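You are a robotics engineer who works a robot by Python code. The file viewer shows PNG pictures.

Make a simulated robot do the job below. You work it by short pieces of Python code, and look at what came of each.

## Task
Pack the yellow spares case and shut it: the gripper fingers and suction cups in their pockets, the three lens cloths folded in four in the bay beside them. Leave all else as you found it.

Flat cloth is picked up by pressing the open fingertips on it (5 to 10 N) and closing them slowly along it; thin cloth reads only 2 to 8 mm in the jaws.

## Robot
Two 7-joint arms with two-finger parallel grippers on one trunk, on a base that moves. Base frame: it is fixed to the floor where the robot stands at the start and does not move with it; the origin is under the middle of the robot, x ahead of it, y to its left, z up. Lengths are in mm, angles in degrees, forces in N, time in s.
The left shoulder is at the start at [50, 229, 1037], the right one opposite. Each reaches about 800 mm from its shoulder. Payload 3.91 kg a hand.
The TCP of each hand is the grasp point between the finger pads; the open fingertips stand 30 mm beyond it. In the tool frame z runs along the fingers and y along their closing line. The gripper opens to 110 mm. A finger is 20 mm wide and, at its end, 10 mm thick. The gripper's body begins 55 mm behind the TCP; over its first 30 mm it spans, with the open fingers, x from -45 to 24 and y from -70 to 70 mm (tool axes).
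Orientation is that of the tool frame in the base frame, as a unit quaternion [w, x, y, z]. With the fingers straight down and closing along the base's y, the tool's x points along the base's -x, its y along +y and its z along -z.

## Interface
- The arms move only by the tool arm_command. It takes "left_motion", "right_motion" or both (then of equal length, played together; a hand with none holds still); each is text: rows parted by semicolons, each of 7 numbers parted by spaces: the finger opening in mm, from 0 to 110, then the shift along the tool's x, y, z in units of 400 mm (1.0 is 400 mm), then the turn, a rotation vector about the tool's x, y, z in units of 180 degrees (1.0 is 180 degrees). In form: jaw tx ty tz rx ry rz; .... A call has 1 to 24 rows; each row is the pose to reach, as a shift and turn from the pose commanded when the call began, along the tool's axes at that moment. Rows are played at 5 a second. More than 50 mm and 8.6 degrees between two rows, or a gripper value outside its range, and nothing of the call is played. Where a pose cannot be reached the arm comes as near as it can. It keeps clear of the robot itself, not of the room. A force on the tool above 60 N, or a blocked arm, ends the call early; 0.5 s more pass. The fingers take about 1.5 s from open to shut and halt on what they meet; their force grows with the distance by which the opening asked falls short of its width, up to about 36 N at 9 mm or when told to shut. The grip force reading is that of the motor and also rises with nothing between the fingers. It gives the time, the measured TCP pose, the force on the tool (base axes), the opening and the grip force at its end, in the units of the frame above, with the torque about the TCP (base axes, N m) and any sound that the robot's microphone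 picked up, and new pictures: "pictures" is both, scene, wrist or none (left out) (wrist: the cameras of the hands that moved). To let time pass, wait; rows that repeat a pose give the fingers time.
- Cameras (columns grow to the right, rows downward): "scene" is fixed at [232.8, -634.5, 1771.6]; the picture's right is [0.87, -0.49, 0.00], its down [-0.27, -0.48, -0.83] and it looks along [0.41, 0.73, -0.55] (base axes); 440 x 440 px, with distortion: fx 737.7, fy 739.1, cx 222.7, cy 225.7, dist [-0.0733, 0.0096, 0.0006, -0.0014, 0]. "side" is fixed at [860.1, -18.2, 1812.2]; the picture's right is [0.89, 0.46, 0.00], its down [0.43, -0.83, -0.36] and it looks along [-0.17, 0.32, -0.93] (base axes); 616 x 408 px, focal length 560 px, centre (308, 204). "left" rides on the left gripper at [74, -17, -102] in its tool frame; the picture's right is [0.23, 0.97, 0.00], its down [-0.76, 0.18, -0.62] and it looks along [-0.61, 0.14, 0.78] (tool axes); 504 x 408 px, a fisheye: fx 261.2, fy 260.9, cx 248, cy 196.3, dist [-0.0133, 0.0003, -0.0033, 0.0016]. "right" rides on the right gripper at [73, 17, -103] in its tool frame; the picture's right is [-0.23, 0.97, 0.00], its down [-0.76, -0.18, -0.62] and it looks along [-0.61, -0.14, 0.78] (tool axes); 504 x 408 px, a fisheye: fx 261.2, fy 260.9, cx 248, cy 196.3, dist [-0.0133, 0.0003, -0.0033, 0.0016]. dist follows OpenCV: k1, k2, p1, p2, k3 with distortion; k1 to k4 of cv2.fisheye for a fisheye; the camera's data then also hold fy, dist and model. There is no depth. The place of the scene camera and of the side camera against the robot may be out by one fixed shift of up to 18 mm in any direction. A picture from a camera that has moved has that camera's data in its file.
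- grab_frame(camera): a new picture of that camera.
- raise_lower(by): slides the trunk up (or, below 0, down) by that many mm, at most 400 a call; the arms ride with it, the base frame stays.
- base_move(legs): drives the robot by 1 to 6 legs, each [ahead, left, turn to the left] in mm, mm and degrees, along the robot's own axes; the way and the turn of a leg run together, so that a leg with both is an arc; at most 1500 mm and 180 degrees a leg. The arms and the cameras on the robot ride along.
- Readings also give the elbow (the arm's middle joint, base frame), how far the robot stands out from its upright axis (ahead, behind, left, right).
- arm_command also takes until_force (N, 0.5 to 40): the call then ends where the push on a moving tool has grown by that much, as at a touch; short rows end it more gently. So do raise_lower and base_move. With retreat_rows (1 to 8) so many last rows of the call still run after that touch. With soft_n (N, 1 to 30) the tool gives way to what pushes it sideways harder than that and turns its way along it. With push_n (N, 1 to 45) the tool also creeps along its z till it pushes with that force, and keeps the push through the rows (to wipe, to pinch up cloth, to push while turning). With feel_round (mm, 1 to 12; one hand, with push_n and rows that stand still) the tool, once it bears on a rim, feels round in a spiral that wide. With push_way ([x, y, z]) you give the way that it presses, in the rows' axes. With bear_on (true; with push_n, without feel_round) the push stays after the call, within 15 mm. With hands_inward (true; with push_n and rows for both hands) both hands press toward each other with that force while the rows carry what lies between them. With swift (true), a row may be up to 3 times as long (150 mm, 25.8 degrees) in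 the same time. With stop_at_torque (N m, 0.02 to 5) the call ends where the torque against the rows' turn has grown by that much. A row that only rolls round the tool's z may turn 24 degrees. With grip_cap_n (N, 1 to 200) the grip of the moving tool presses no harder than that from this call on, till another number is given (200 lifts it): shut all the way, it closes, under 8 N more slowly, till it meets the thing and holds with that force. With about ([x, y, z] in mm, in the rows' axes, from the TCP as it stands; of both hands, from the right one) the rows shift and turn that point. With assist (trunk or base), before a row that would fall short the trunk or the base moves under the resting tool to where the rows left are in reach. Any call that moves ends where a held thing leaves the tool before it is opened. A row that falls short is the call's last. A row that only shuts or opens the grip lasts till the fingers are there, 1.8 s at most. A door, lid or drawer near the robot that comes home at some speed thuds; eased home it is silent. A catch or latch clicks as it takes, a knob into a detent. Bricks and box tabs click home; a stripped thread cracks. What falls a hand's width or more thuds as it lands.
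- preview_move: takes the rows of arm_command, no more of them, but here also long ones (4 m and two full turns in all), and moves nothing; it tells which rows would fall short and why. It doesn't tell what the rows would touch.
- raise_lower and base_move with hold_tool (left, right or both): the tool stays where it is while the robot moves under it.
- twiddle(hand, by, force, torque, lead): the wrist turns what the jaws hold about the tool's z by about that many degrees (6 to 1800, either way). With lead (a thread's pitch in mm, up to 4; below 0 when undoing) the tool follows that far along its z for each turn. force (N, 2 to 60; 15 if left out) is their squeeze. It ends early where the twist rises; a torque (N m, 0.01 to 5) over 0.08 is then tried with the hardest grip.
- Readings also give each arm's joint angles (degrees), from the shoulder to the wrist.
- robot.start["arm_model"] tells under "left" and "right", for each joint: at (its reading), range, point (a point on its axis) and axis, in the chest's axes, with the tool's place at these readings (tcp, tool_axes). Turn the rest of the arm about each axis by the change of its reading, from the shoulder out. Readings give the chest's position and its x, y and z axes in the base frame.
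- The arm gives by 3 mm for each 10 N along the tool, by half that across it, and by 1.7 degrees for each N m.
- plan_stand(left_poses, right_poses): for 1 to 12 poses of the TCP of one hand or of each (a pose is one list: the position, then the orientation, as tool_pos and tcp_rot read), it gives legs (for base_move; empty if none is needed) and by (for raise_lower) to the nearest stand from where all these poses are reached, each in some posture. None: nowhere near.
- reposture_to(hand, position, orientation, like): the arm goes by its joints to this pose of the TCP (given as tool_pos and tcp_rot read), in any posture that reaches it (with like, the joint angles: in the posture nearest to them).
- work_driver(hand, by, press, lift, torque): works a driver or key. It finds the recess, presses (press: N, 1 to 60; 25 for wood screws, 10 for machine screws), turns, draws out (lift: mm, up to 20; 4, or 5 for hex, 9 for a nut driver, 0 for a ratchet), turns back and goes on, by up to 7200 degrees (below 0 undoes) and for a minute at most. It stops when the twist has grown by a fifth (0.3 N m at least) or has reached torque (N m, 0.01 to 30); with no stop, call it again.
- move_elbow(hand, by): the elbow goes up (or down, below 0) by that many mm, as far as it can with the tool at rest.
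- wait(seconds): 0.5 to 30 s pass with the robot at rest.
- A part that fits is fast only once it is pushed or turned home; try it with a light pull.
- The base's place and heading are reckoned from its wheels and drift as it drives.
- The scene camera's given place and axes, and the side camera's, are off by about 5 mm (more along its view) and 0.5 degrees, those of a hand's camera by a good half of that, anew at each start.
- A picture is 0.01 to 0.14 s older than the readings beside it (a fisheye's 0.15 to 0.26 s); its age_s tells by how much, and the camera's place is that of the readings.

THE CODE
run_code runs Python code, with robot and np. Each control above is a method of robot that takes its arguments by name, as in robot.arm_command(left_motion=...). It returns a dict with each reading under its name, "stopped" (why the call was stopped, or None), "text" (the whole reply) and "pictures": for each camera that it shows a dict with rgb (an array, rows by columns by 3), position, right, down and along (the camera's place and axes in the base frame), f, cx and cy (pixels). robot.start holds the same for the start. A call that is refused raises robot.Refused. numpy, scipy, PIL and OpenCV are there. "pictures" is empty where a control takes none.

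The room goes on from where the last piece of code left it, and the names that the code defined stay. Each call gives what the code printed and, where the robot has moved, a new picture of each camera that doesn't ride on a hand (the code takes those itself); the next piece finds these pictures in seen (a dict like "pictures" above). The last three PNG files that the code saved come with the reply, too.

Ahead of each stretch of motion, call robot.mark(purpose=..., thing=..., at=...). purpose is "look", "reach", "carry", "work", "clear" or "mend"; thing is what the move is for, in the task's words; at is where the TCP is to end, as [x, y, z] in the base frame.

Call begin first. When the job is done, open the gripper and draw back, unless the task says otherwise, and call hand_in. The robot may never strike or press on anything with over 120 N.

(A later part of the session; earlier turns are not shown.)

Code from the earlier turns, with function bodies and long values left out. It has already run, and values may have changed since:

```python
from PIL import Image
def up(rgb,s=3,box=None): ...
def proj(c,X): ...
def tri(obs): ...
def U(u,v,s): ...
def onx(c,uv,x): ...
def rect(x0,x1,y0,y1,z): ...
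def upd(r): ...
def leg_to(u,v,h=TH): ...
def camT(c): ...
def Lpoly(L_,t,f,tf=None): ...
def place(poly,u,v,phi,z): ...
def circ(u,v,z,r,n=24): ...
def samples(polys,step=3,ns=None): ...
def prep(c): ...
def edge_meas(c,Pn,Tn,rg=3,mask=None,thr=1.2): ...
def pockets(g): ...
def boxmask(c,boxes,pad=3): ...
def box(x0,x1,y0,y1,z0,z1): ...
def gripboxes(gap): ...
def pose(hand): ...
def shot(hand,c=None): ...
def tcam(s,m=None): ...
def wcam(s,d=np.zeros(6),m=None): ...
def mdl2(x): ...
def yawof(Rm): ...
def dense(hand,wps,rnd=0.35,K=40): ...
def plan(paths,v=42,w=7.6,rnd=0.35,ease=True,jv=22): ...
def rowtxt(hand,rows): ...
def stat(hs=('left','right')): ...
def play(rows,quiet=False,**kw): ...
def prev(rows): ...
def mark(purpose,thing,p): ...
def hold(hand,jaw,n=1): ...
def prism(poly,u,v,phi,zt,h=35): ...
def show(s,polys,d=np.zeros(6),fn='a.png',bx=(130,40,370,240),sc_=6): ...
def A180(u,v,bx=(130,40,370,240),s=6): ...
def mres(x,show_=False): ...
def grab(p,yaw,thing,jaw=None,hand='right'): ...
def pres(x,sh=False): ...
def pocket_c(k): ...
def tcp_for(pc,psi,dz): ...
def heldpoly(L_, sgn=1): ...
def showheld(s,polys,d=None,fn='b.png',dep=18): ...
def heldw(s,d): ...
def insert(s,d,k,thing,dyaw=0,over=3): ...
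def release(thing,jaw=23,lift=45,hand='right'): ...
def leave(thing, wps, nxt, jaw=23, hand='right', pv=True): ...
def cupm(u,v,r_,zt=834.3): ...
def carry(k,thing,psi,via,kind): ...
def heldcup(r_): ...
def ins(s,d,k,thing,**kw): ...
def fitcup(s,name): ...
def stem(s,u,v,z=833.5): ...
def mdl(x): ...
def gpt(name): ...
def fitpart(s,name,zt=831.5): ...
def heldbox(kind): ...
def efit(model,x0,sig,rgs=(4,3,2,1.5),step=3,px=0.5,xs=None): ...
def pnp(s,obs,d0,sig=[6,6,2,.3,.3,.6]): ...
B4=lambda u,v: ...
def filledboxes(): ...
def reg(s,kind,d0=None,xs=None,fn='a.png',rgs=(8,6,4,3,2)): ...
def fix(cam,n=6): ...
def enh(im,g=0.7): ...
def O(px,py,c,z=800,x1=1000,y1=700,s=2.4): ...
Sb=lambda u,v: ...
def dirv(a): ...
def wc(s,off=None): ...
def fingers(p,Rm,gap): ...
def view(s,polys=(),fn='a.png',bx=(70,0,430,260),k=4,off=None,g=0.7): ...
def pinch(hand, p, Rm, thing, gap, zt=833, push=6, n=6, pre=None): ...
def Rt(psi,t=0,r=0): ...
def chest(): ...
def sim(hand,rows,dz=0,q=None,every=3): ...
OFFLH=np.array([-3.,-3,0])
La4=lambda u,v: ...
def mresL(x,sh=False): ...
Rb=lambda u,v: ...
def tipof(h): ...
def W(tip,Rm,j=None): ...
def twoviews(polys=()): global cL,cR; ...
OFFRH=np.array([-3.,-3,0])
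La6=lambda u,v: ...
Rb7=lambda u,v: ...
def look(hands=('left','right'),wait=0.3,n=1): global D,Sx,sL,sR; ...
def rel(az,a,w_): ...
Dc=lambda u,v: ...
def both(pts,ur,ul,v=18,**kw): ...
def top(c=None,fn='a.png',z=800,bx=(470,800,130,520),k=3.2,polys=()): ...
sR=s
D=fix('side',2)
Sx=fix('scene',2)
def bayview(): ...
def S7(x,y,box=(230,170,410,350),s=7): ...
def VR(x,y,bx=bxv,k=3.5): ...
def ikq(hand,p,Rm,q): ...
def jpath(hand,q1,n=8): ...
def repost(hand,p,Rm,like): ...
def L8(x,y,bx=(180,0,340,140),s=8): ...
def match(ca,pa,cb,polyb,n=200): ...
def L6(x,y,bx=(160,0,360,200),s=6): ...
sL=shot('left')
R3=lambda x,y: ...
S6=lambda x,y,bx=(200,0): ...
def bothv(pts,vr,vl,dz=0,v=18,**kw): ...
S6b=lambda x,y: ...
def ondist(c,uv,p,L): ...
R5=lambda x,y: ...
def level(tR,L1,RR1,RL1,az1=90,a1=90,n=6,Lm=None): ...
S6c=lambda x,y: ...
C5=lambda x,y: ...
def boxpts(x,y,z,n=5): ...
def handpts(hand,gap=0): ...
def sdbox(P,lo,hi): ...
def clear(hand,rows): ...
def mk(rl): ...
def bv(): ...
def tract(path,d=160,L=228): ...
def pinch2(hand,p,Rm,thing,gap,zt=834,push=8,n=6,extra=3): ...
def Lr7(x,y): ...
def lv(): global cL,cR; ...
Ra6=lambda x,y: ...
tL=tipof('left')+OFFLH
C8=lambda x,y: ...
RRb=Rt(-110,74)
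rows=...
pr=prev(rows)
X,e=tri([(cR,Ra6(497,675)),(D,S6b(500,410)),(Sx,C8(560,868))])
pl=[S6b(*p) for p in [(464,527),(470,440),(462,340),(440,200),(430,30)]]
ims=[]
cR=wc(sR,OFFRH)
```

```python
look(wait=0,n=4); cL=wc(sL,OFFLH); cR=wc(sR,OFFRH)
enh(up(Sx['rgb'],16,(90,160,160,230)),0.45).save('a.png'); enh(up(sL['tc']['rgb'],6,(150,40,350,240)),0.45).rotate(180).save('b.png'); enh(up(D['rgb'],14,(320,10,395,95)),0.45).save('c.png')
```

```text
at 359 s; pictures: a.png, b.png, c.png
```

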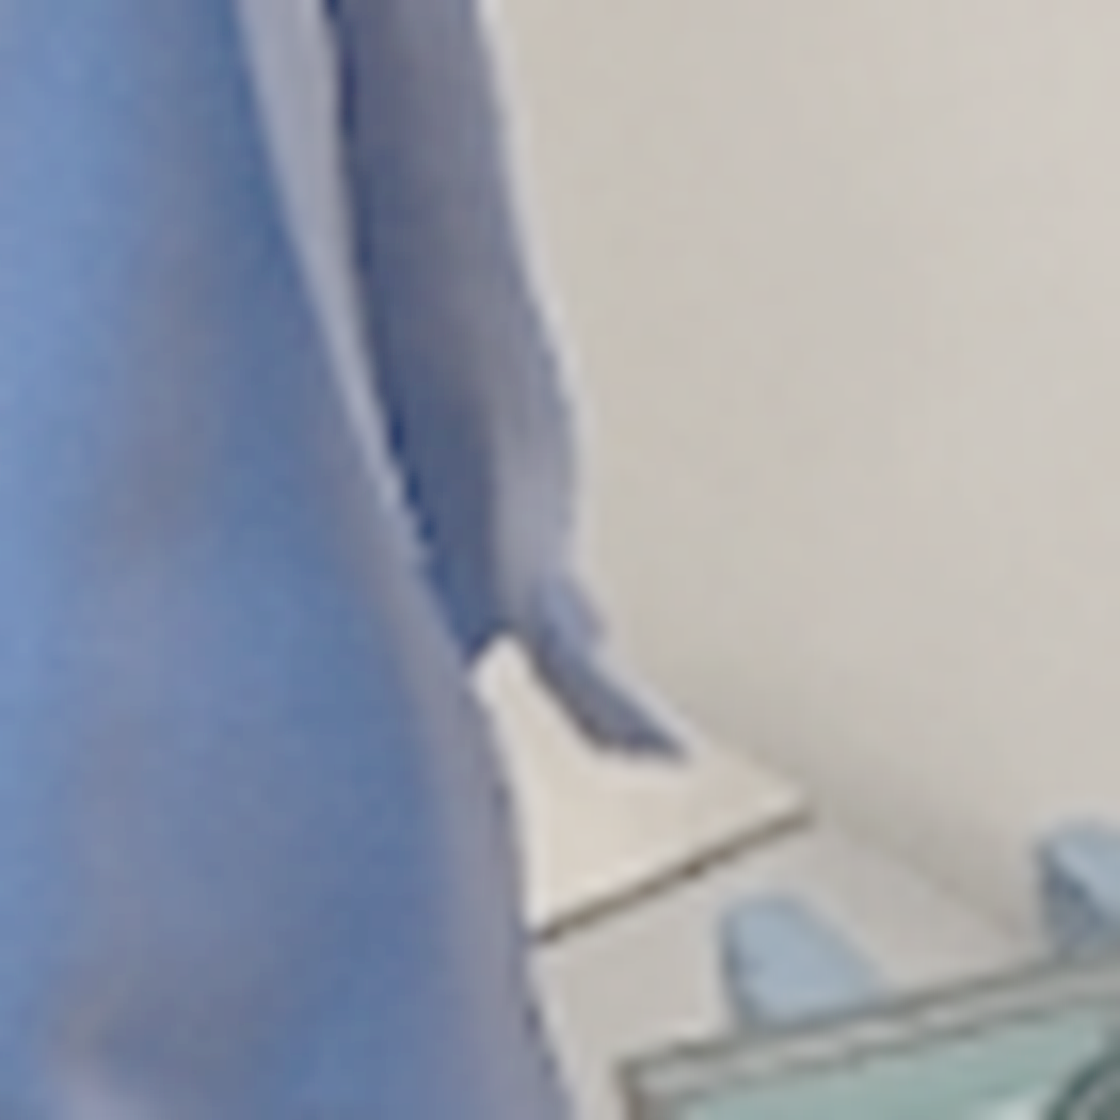

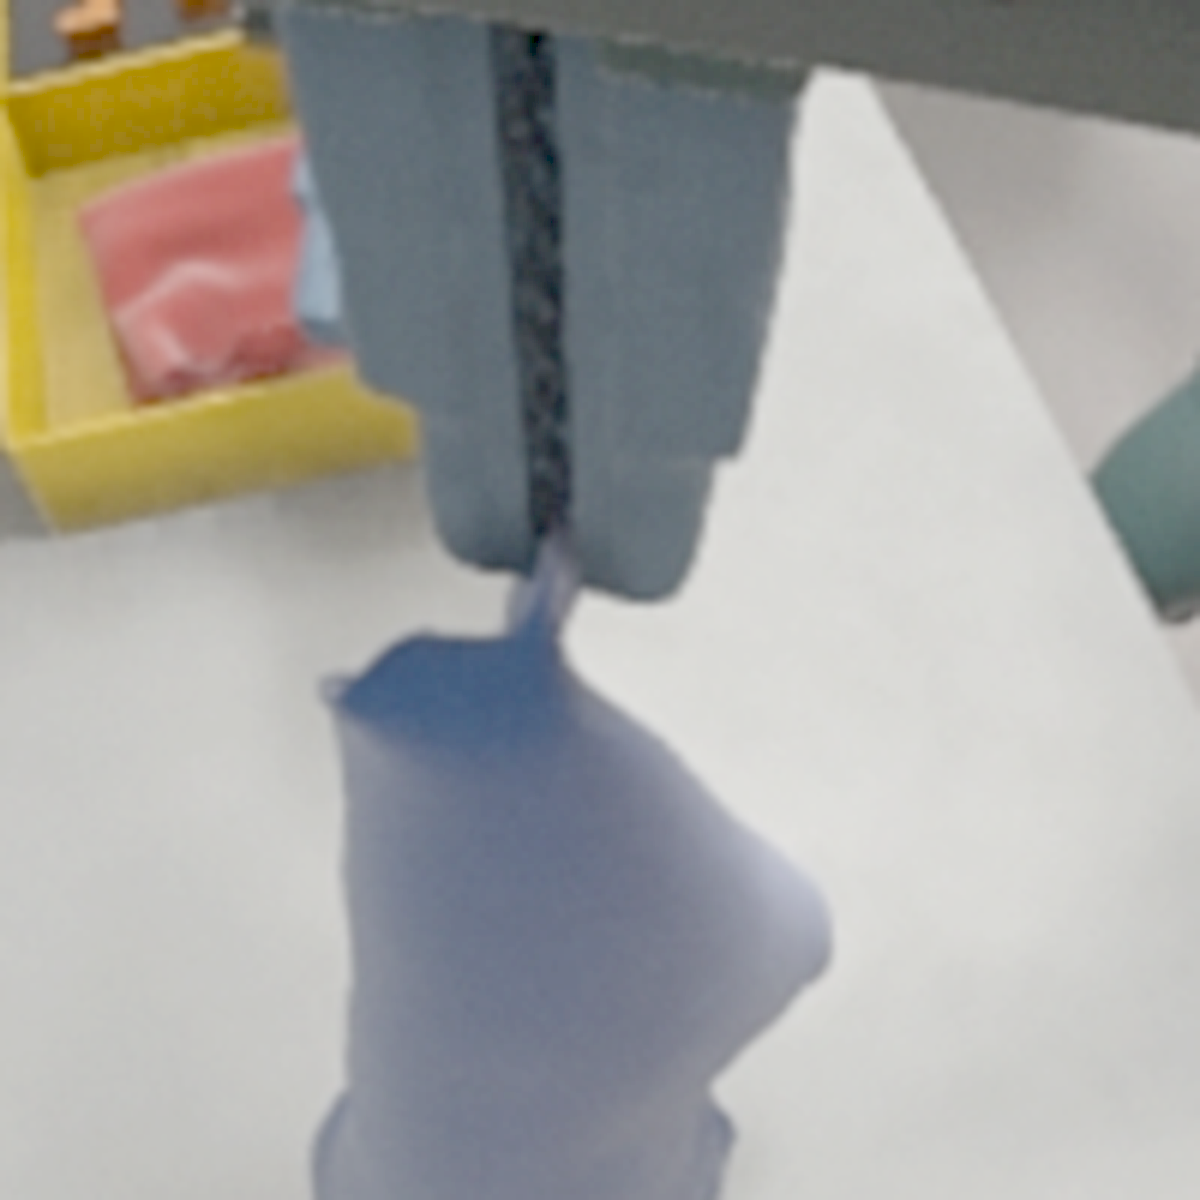

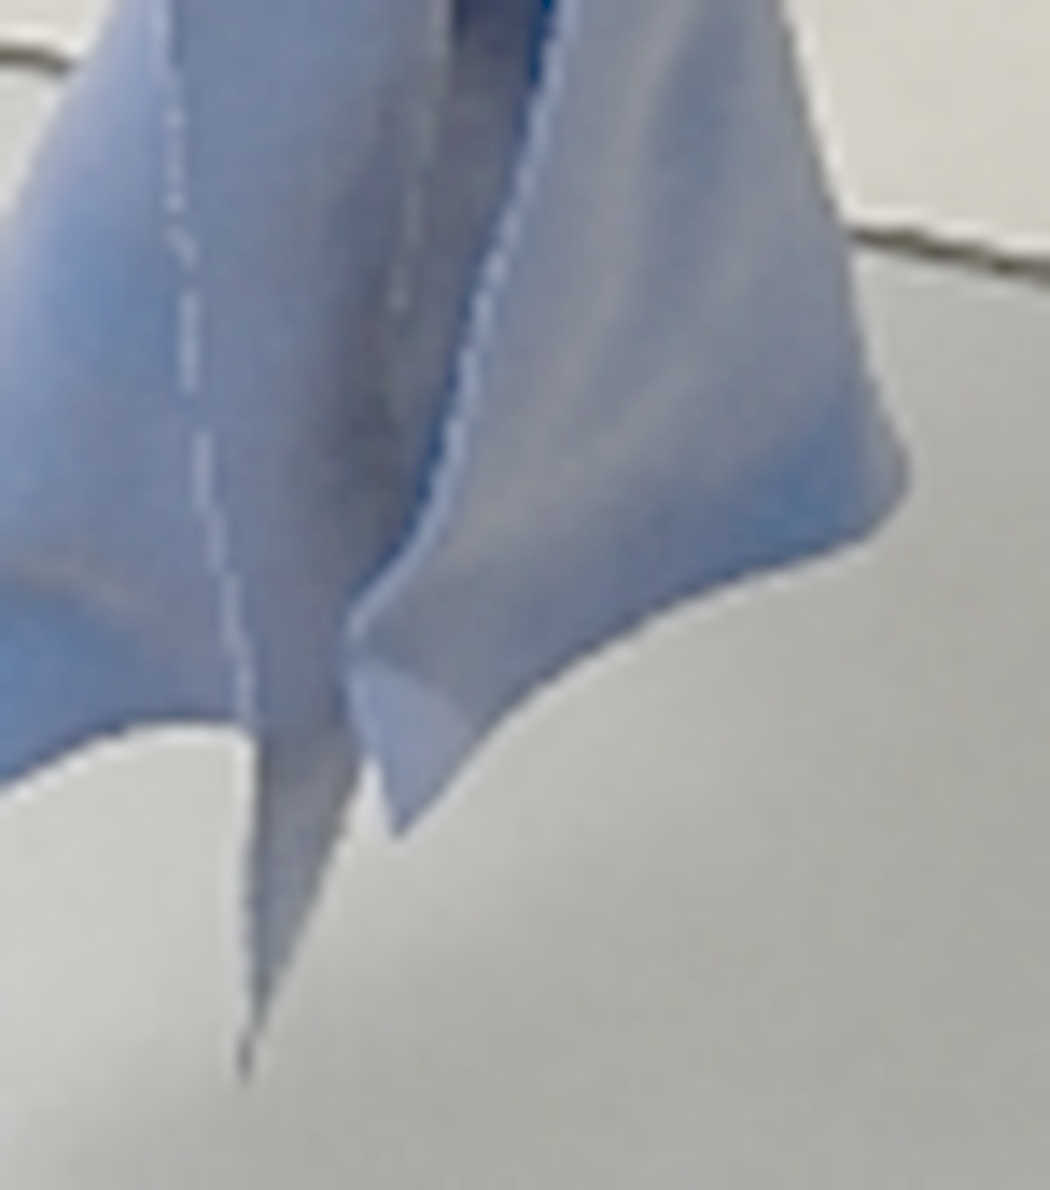

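```python
C16=lambda x,y:U(x,y,16)+np.array([90,160]); S14=lambda x,y:U(x,y,14)+np.array([320,10])
for nm,a,b,c_ in [('corner',(553,655),(398,840),(692,762)),('kink',(420,535),(348,650),(545,600)),('lobe',(632,522),(905,490),(605,630))]:
    X,e=tri([(cR,Ra6(*a)),(D,S14(*b)),(Sx,C16(*c_))]); print(nm,X.round(),e)
pl=[C16(*p) for p in [(545,600),(578,500),(575,400),(525,250),(500,100),(480,0)]]
for p in [(425,520),(470,340),(520,170),(560,10)]: print('E1',p,match(D,S14(*p),Sx,pl))
pl=[C16(*p) for p in [(692,762),(600,752),(550,700),(510,635)]]
for p in [(480,740),(560,675),(680,605)]: print('E3',p,match(D,S14(*p),Sx,pl))
pl=[C16(*p) for p in [(570,1100),(535,950),(510,780),(470,680),(420,550),(350,400),(290,220),(240,20)]]
for p in [(255,900),(245,700),(205,480),(185,280),(165,50)]: print('E2',p,match(D,S14(*p),Sx,pl))
print(tipof('right')+OFFRH)
```

```text
corner [ 759.  328. 1033.] [[2.7, -0.1], [-0.8, -0.5], [-0.4, -0.0]]
kink [ 749.  339. 1053.] [[2.2, -0.9], [-1.0, -1.1], [0.3, 0.6]]
lobe [807. 421. 991.] [[2.9, -1.0], [-0.7, 1.0], [-1.9, -0.3]]
E1 (425, 520) (array([ 758.,  343., 1072.]), np.float64(0.0), np.float64(1.66))
E1 (470, 340) (array([ 759.,  353., 1093.]), np.float64(0.0), np.float64(3.02))
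E1 (520, 170) (array([ 762.,  360., 1114.]), np.float64(0.0), np.float64(4.37))
E1 (560, 10) (array([ 764.,  371., 1120.]), np.float64(7.5), np.float64(4.97))
E3 (480, 740) (array([ 766.,  353., 1020.]), np.float64(0.0), np.float64(0.8))
E3 (560, 675) (array([ 773.,  370., 1012.]), np.float64(0.0), np.float64(1.33))
E3 (680, 605) (array([ 784.,  392., 1001.]), np.float64(0.0), np.float64(1.79))
E2 (255, 900) (array([ 743.,  338., 1000.]), np.float64(0.0), np.float64(0.56))
E2 (245, 700) (array([ 740.,  338., 1038.]), np.float64(0.1), np.float64(2.29))
E2 (205, 480) (array([ 732.,  342., 1073.]), np.float64(0.1), np.float64(4.26))
E2 (185, 280) (array([ 727.,  348., 1099.]), np.float64(0.0), np.float64(5.49))
E2 (165, 50) (array([ 723.,  351., 1132.]), np.float64(0.1), np.float64(6.79))
[ 739.22198164  258.64090481 1051.51263395]
at 359 s; pictures: none, as the robot has not moved
```

```python
stat()
```

```text
left [ 737.8  387.9 1224.8] yaw -119.7 tilt 0.2 F [-0.5 -0.4  0. ] gap 2.4 grip 27.2 q [145, 14, -126, 79, -36, 89, 107] elb [ 524.  597. 1403.]
right [ 732.3  234.5 1059.7] yaw -110.0 tilt 74.2 F [-0.4 -0.3  0.9] gap 26.9 grip 0.1 q [98, 61, -109, 122, -26, 10, -70] elb [ 509. -183. 1176.]
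at 359 s; pictures: none, as the robot has not moved
```

```python
look(wait=0.0); lv()
cor=np.array([759,328,1033.]); 
print(tipof('right'), tipof('left'))
for p in [(759,328,1033),(749,339,1053),(758,343,1072),(766,353,1020),(743,338,1000),(740,338,1038)]:
    print(p, proj(cR,np.array(p,float)), proj(D,np.array(p,float)))
view(sR,fn='a.png',off=OFFRH,bx=(120,0,400,260),k=4.2,g=0.55,polys=[[np.array(p,float) for p in [(759,353,1093),(758,343,1072),(749,339,1053),(759,328,1033),(766,353,1020),(773,370,1012),(784,392,1001)]]])
```

```text
[ 742.22198164  261.64090481 1051.51263395] [ 737.73504786  387.90319813 1194.80012   ]
(759, 328, 1033) [244.11182089 109.0337165 ] [346.85214372  69.12885036]
(749, 339, 1053) [221.66714103  88.54894352] [343.19048226  55.09983384]
(758, 343, 1072) [223.87866935  62.55232454] [349.95245045  47.0169067 ]
(766, 353, 1020) [243.73039864 104.58701625] [353.74712434  62.37480658]
(743, 338, 1000) [232.50025141 139.24753155] [337.83715707  73.61841205]
(740, 338, 1038) [217.22166754 108.20677806] [337.21635451  59.96443797]
at 359 s; pictures: c.png, b.png, a.png
```

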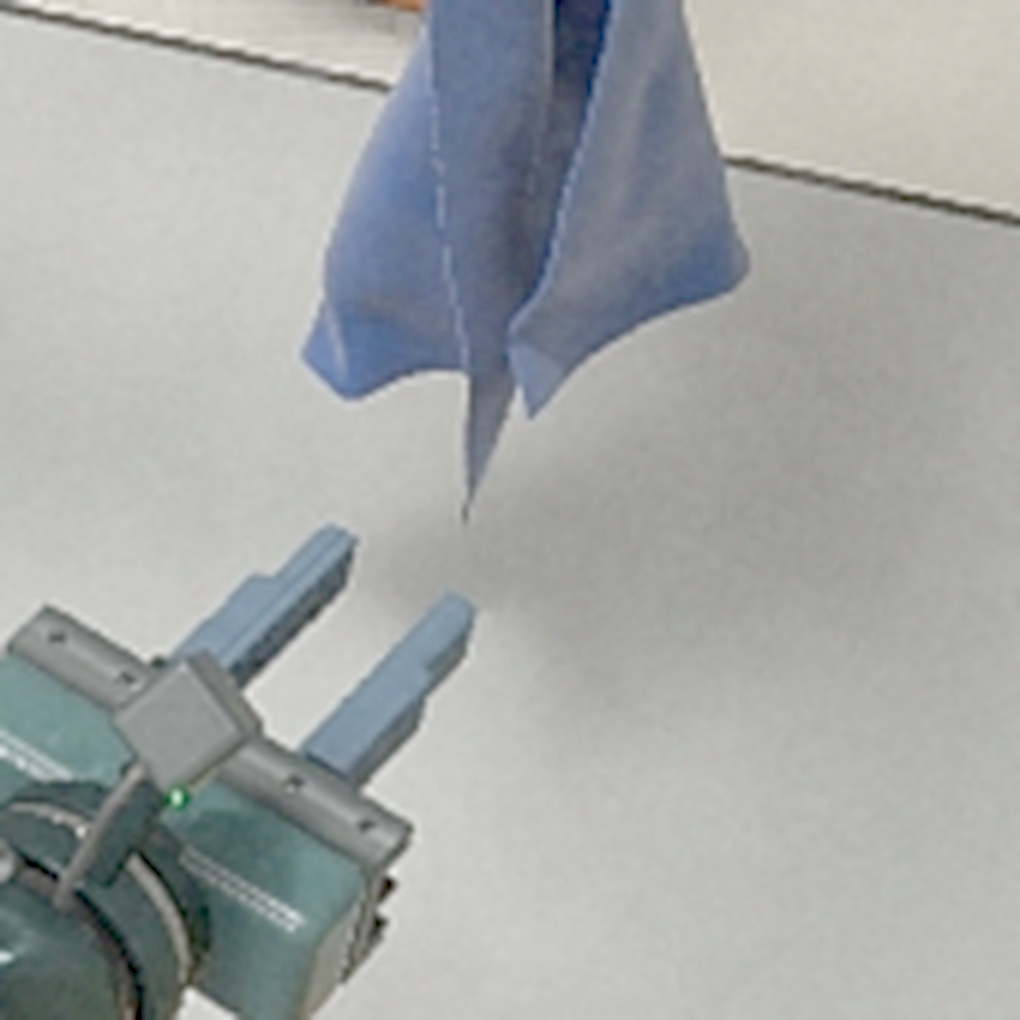

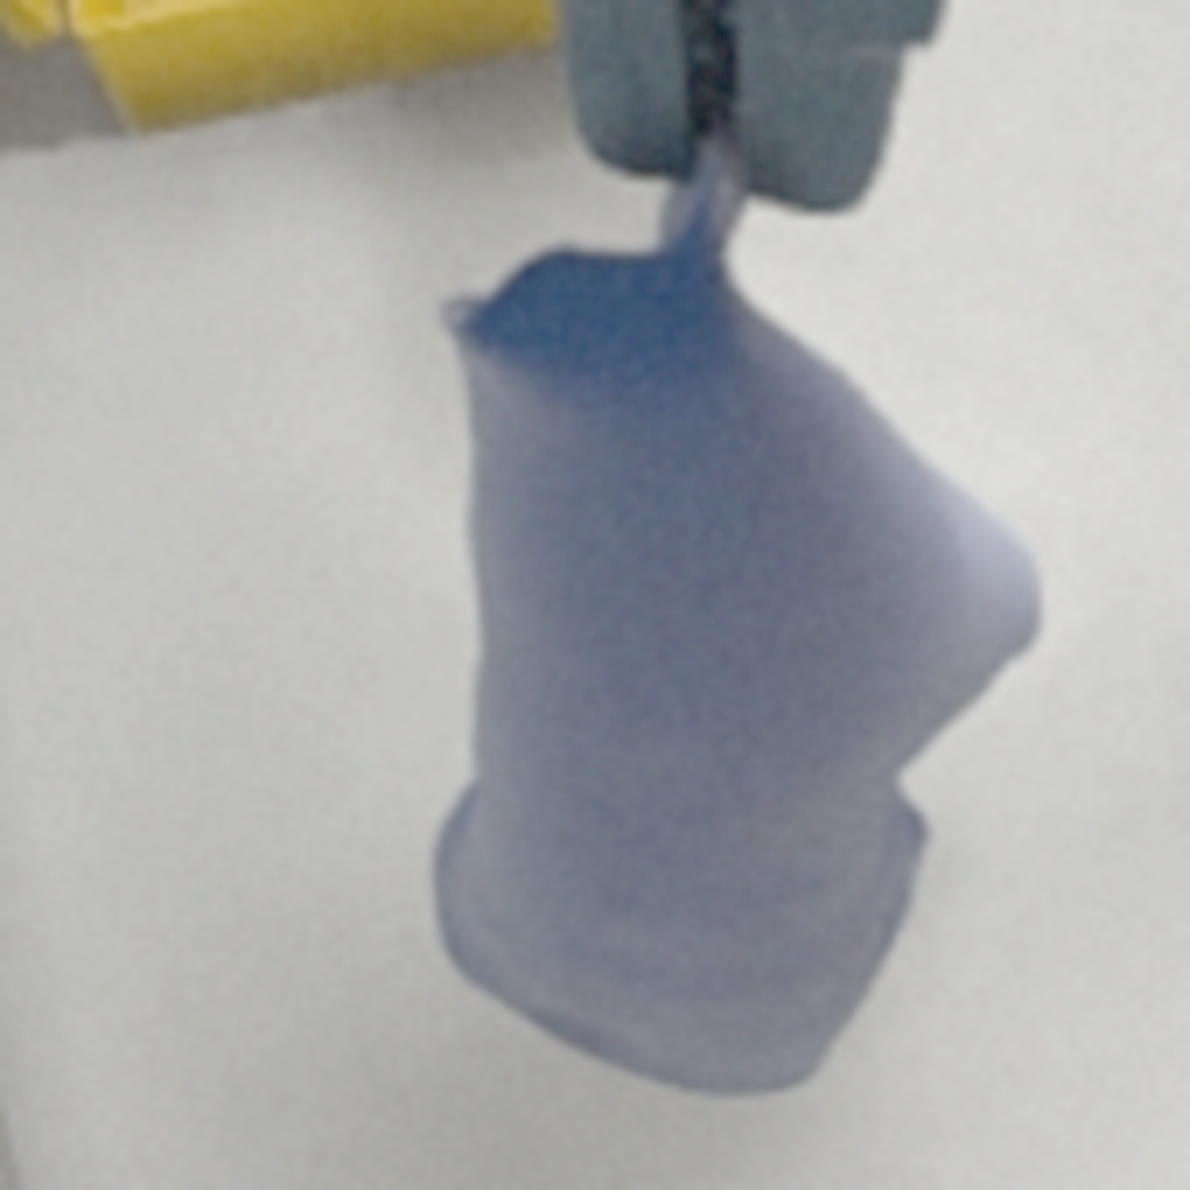

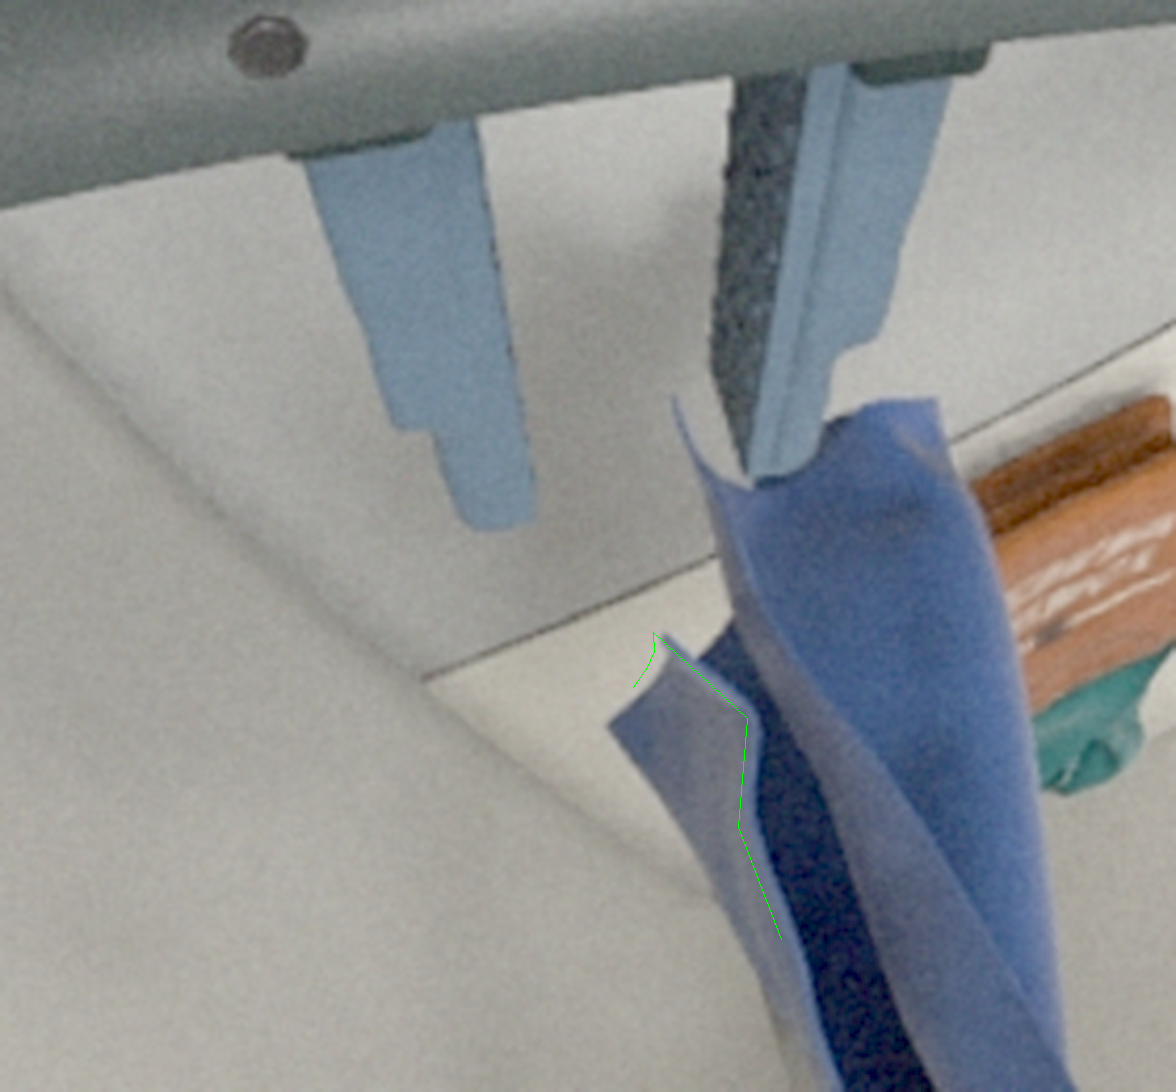

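```python
def rp(x,y,k=4.2,bx=(120,0,400,260)): return (bx[2]-x/k-0.5,bx[3]-y/k-0.5)
def sp(x,y,k=6,bx=(260,0)): return (bx[0]+x/k-0.5,bx[1]+y/k-0.5)
print('corner',tri([(cR,rp(665,635)),(D,sp(530,418))]))
print('kink',tri([(cR,rp(757,720)),(D,sp(510,335))]))
print('E2 corner',tri([(cR,rp(675,397)),(D,sp(465,522))]))
E2s=[sp(*p) for p in [(465,522),(467,430),(464,350),(447,260),(436,150),(430,0)]]
for p in [(700,470),(730,560),(765,630),(820,710),(900,820)]:
    print(match(cR,rp(*p),D,E2s))
Rg=Rt(-106,70)
for tipt in [np.array([762,329,1046.]),np.array([769,358,1035.])]:
    y=Rg[:,1]; x=Rg[:,0]
    print([ (tipt+s*10*y+t*10*x).round() for s in(-1,1) for t in(-1,1)])
```

```text
corner (array([ 759.00111756,  330.39081426, 1031.90683013]), [[2.1, 0.4], [-0.7, -0.8]])
kink (array([ 749.36154847,  340.58872175, 1052.43842634]), [[2.4, 0.1], [-0.9, -0.8]])
E2 corner (array([741.92778271, 338.29354062, 962.87220636]), [[2.2, 0.6], [-0.8, -1.1]])
(array([741., 343., 985.]), np.float64(0.1), np.float64(0.7))
(array([ 741.,  337., 1018.]), np.float64(0.0), np.float64(1.26))
(array([ 740.,  338., 1037.]), np.float64(0.1), np.float64(1.81))
(array([ 736.,  340., 1057.]), np.float64(0.1), np.float64(2.44))
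(array([ 730.,  344., 1083.]), np.float64(0.1), np.float64(3.24))
[array([ 751.,  328., 1037.]), array([ 753.,  335., 1055.]), array([ 771.,  323., 1037.]), array([ 773.,  330., 1055.])]
[array([ 758.,  357., 1026.]), array([ 760.,  364., 1044.]), array([ 778.,  352., 1026.]), array([ 780.,  359., 1044.])]
at 359 s; pictures: none, as the robot has not moved
```

```python
Rg=Rt(-106,71)
wps=[W([758,316,1036],Rg,21),W([765,340,1034],Rg,21),W([771,363,1034.5],Rg,21)]
rows=plan({'right':wps},v=20)
r=prev(rows); print(len(rows['right']), 'every row' in r['text'])
mark('reach','blue lens cloth, second corner',wps[-1][0])
play(rows)
look(wait=0.3); lv()
view(sR,fn='a.png',off=OFFRH,bx=(120,0,400,260),k=4.2,g=0.55)
```

```text
preview 7 rows: every row is in reach
7 True
  >> ["right joints allow a turn about the tool's z of: [330.0, -150.0]"]
right [ 763.5  336.5 1045. ] yaw -106.9 tilt 71.1 F [-0.5 -0.4  0.7] gap 22.3 grip 0.1 q [99, 38, -111, 109, -25, 5, -64] elb [ 595.  -98. 1192.]
at 361 s; pictures: scene, side, c.png, b.png, a.png
```

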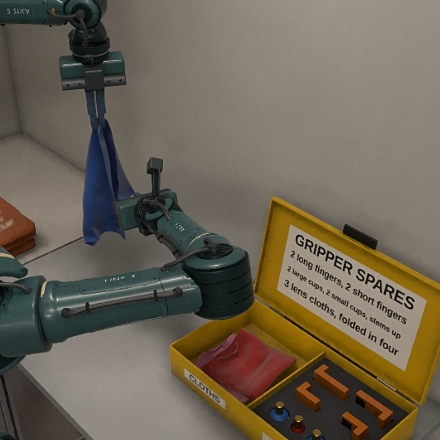

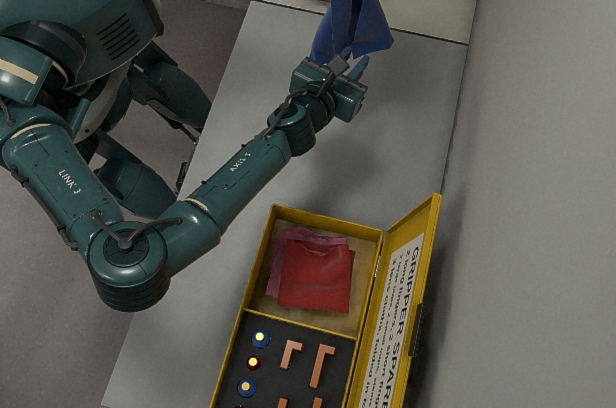

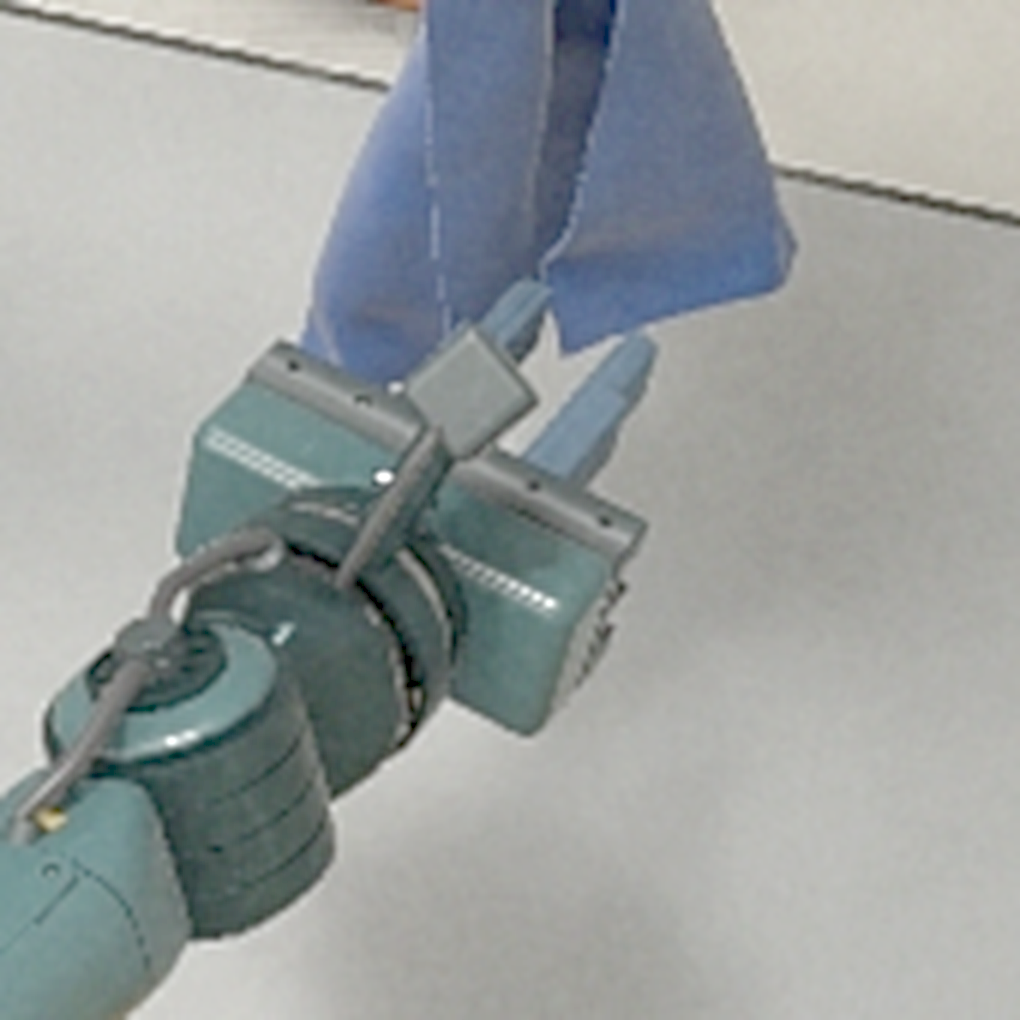

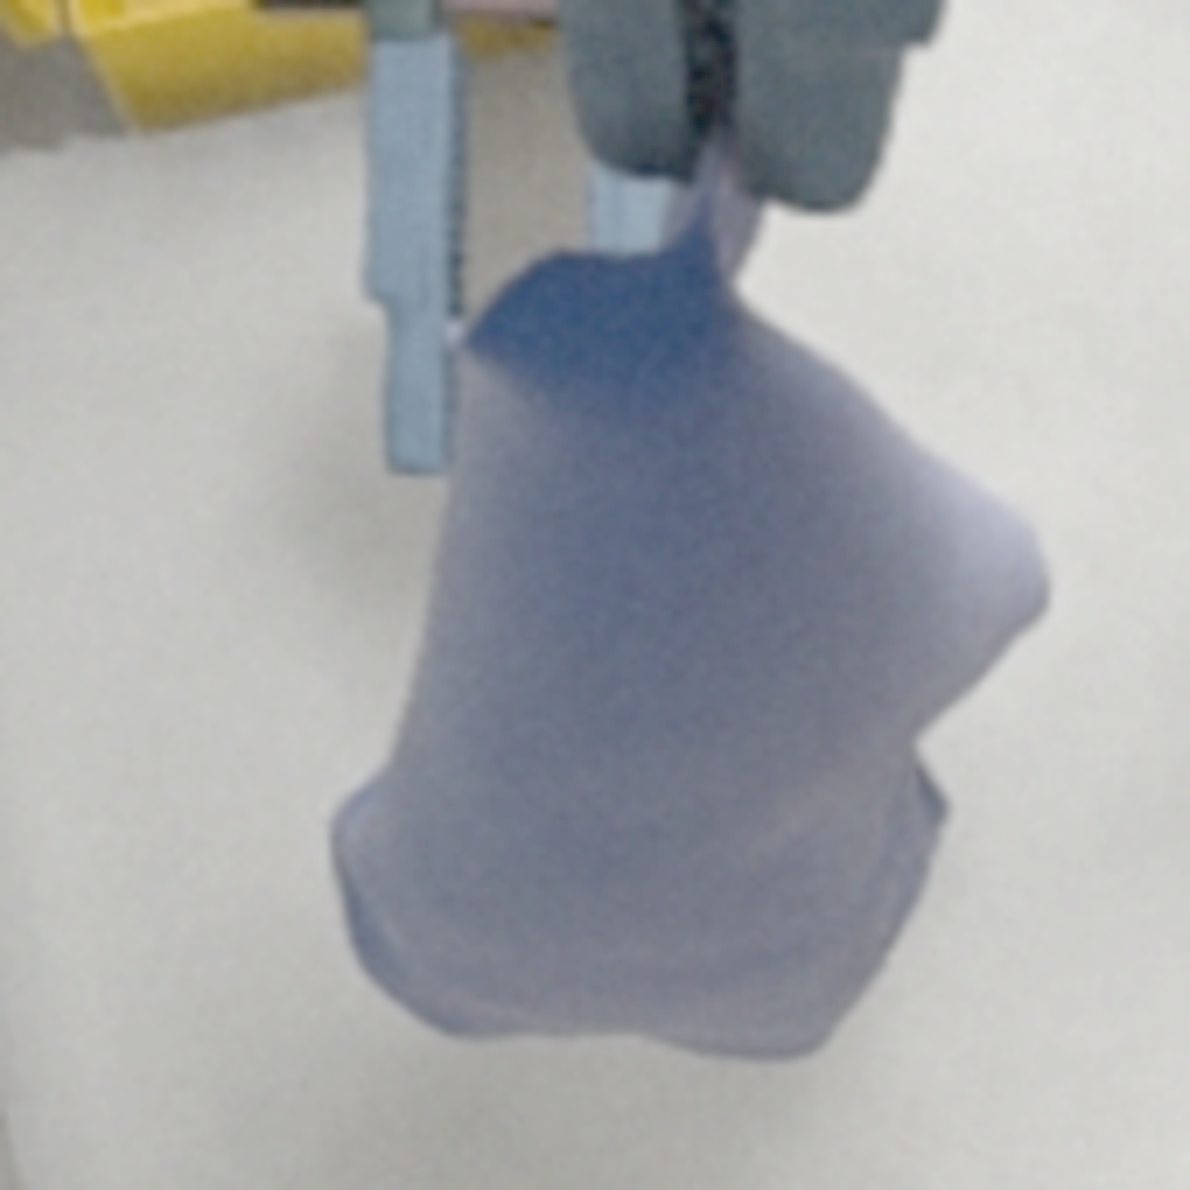

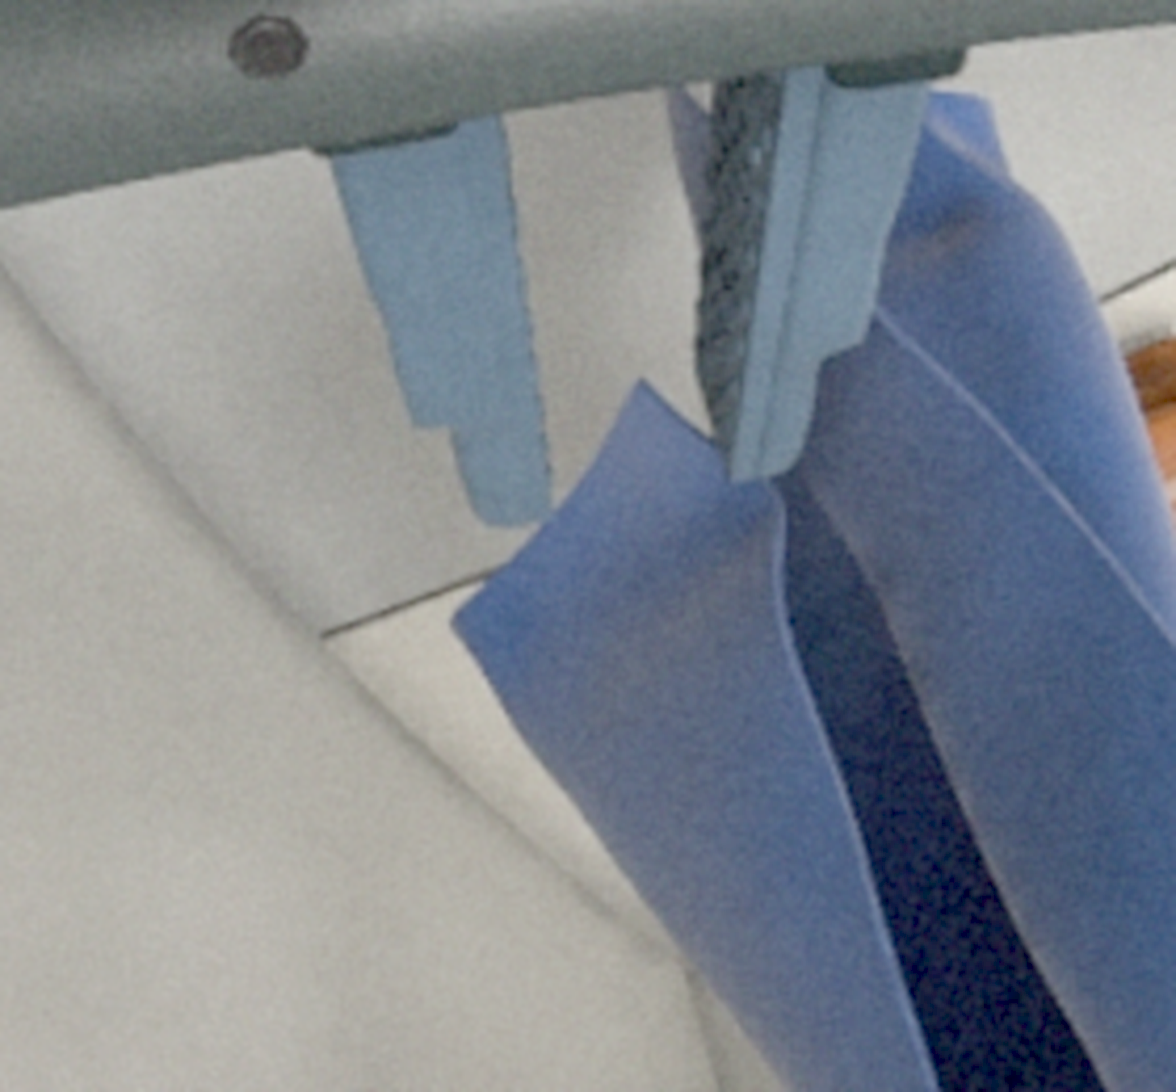

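```python
pR,RR=pose('right'); pRt=pR+OFFRH
def tf(p): return (RR.T@(np.array(p)-pRt)).round(1)
c=tri([(cR,rp(642,378)),(D,sp(565,353))]); print('corner',c,tf(c[0]))
E1s=[sp(*p) for p in [(565,353),(552,305),(543,270),(565,235),(590,160),(607,60),(618,0)]]
for p in [(690,425),(720,450),(780,495),(780,600),(830,740),(870,880),(930,1080)]:
    m=match(cR,rp(*p),D,E1s); print('E1',m,tf(m[0]))
E3s=[sp(*p) for p in [(565,353),(640,325),(700,308),(780,290),(797,250)]]
for p in [(610,440),(560,505),(500,570),(452,620)]:
    m=match(cR,rp(*p),D,E3s); print('E3',m,tf(m[0]))
print(tipof('right'))
```

```text
corner (array([ 763.18856509,  362.41828497, 1020.46991332]), [[2.2, 1.7], [-0.3, -1.0]]) [-14.   -5.3  34.9]
E1 (array([ 759.,  365., 1033.]), np.float64(0.0), np.float64(0.93)) [ -1.7 -10.1  32.1]
E1 (array([ 756.,  368., 1037.]), np.float64(0.1), np.float64(1.45)) [  2.7 -13.8  32.8]
E1 (array([747., 510., 921.]), np.float64(0.1), np.float64(4.07)) [-63.9 -61.2 197.1]
E1 (array([ 757.,  409., 1034.]), np.float64(0.0), np.float64(3.74)) [ 12.6 -24.2  71.3]
E1 (array([ 759.,  411., 1062.]), np.float64(0.1), np.float64(4.49)) [ 39.9 -23.   64.6]
E1 (array([ 761.,  399., 1091.]), np.float64(0.0), np.float64(4.85)) [ 63.9 -17.9  44.8]
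E1 (array([ 763.,  389., 1122.]), np.float64(0.0), np.float64(5.58)) [ 90.3 -13.3  26.2]
E3 (array([815., 681., 675.]), np.float64(0.0), np.float64(3.94)) [-237.3  -42.1  450. ]
E3 (array([818., 531., 865.]), np.float64(0.0), np.float64(3.86)) [-103.7    1.4  252.9]
E3 (array([819., 454., 958.]), np.float64(0.0), np.float64(3.62)) [-39.5  23.3 153. ]
E3 (array([ 819.,  419., 1000.]), np.float64(0.0), np.float64(3.46)) [-10.6  32.8 107.5]
[ 771.32037387  363.82749299 1035.28515707]
at 361 s; pictures: none, as the robot has not moved
```

```python
t0=tipof('right'); Rg=Rt(-106,71)
t1=t0-12*Rg[:,2]-2*Rg[:,1]+[0,0,-5]
rows=plan({'right':[W(t1,Rg,40)]},v=10,jv=8)
mark('mend','blue lens cloth, second corner',W(t1,Rg)[0])
play(rows)
look(wait=0.4); lv()
view(sR,fn='a.png',off=OFFRH,bx=(120,0,400,260),k=4.2,g=0.55)
```

```text
>> ["right joints allow a turn about the tool's z of: [330.0, -150.0]"]
right [ 758.   325.5 1043.1] yaw -106.0 tilt 70.9 F [-0.2  0.   0.7] gap 40.3 grip 0.1 q [99, 40, -111, 111, -26, 5, -64] elb [ 588. -108. 1192.]
at 363 s; pictures: scene, side, c.png, b.png, a.png
```

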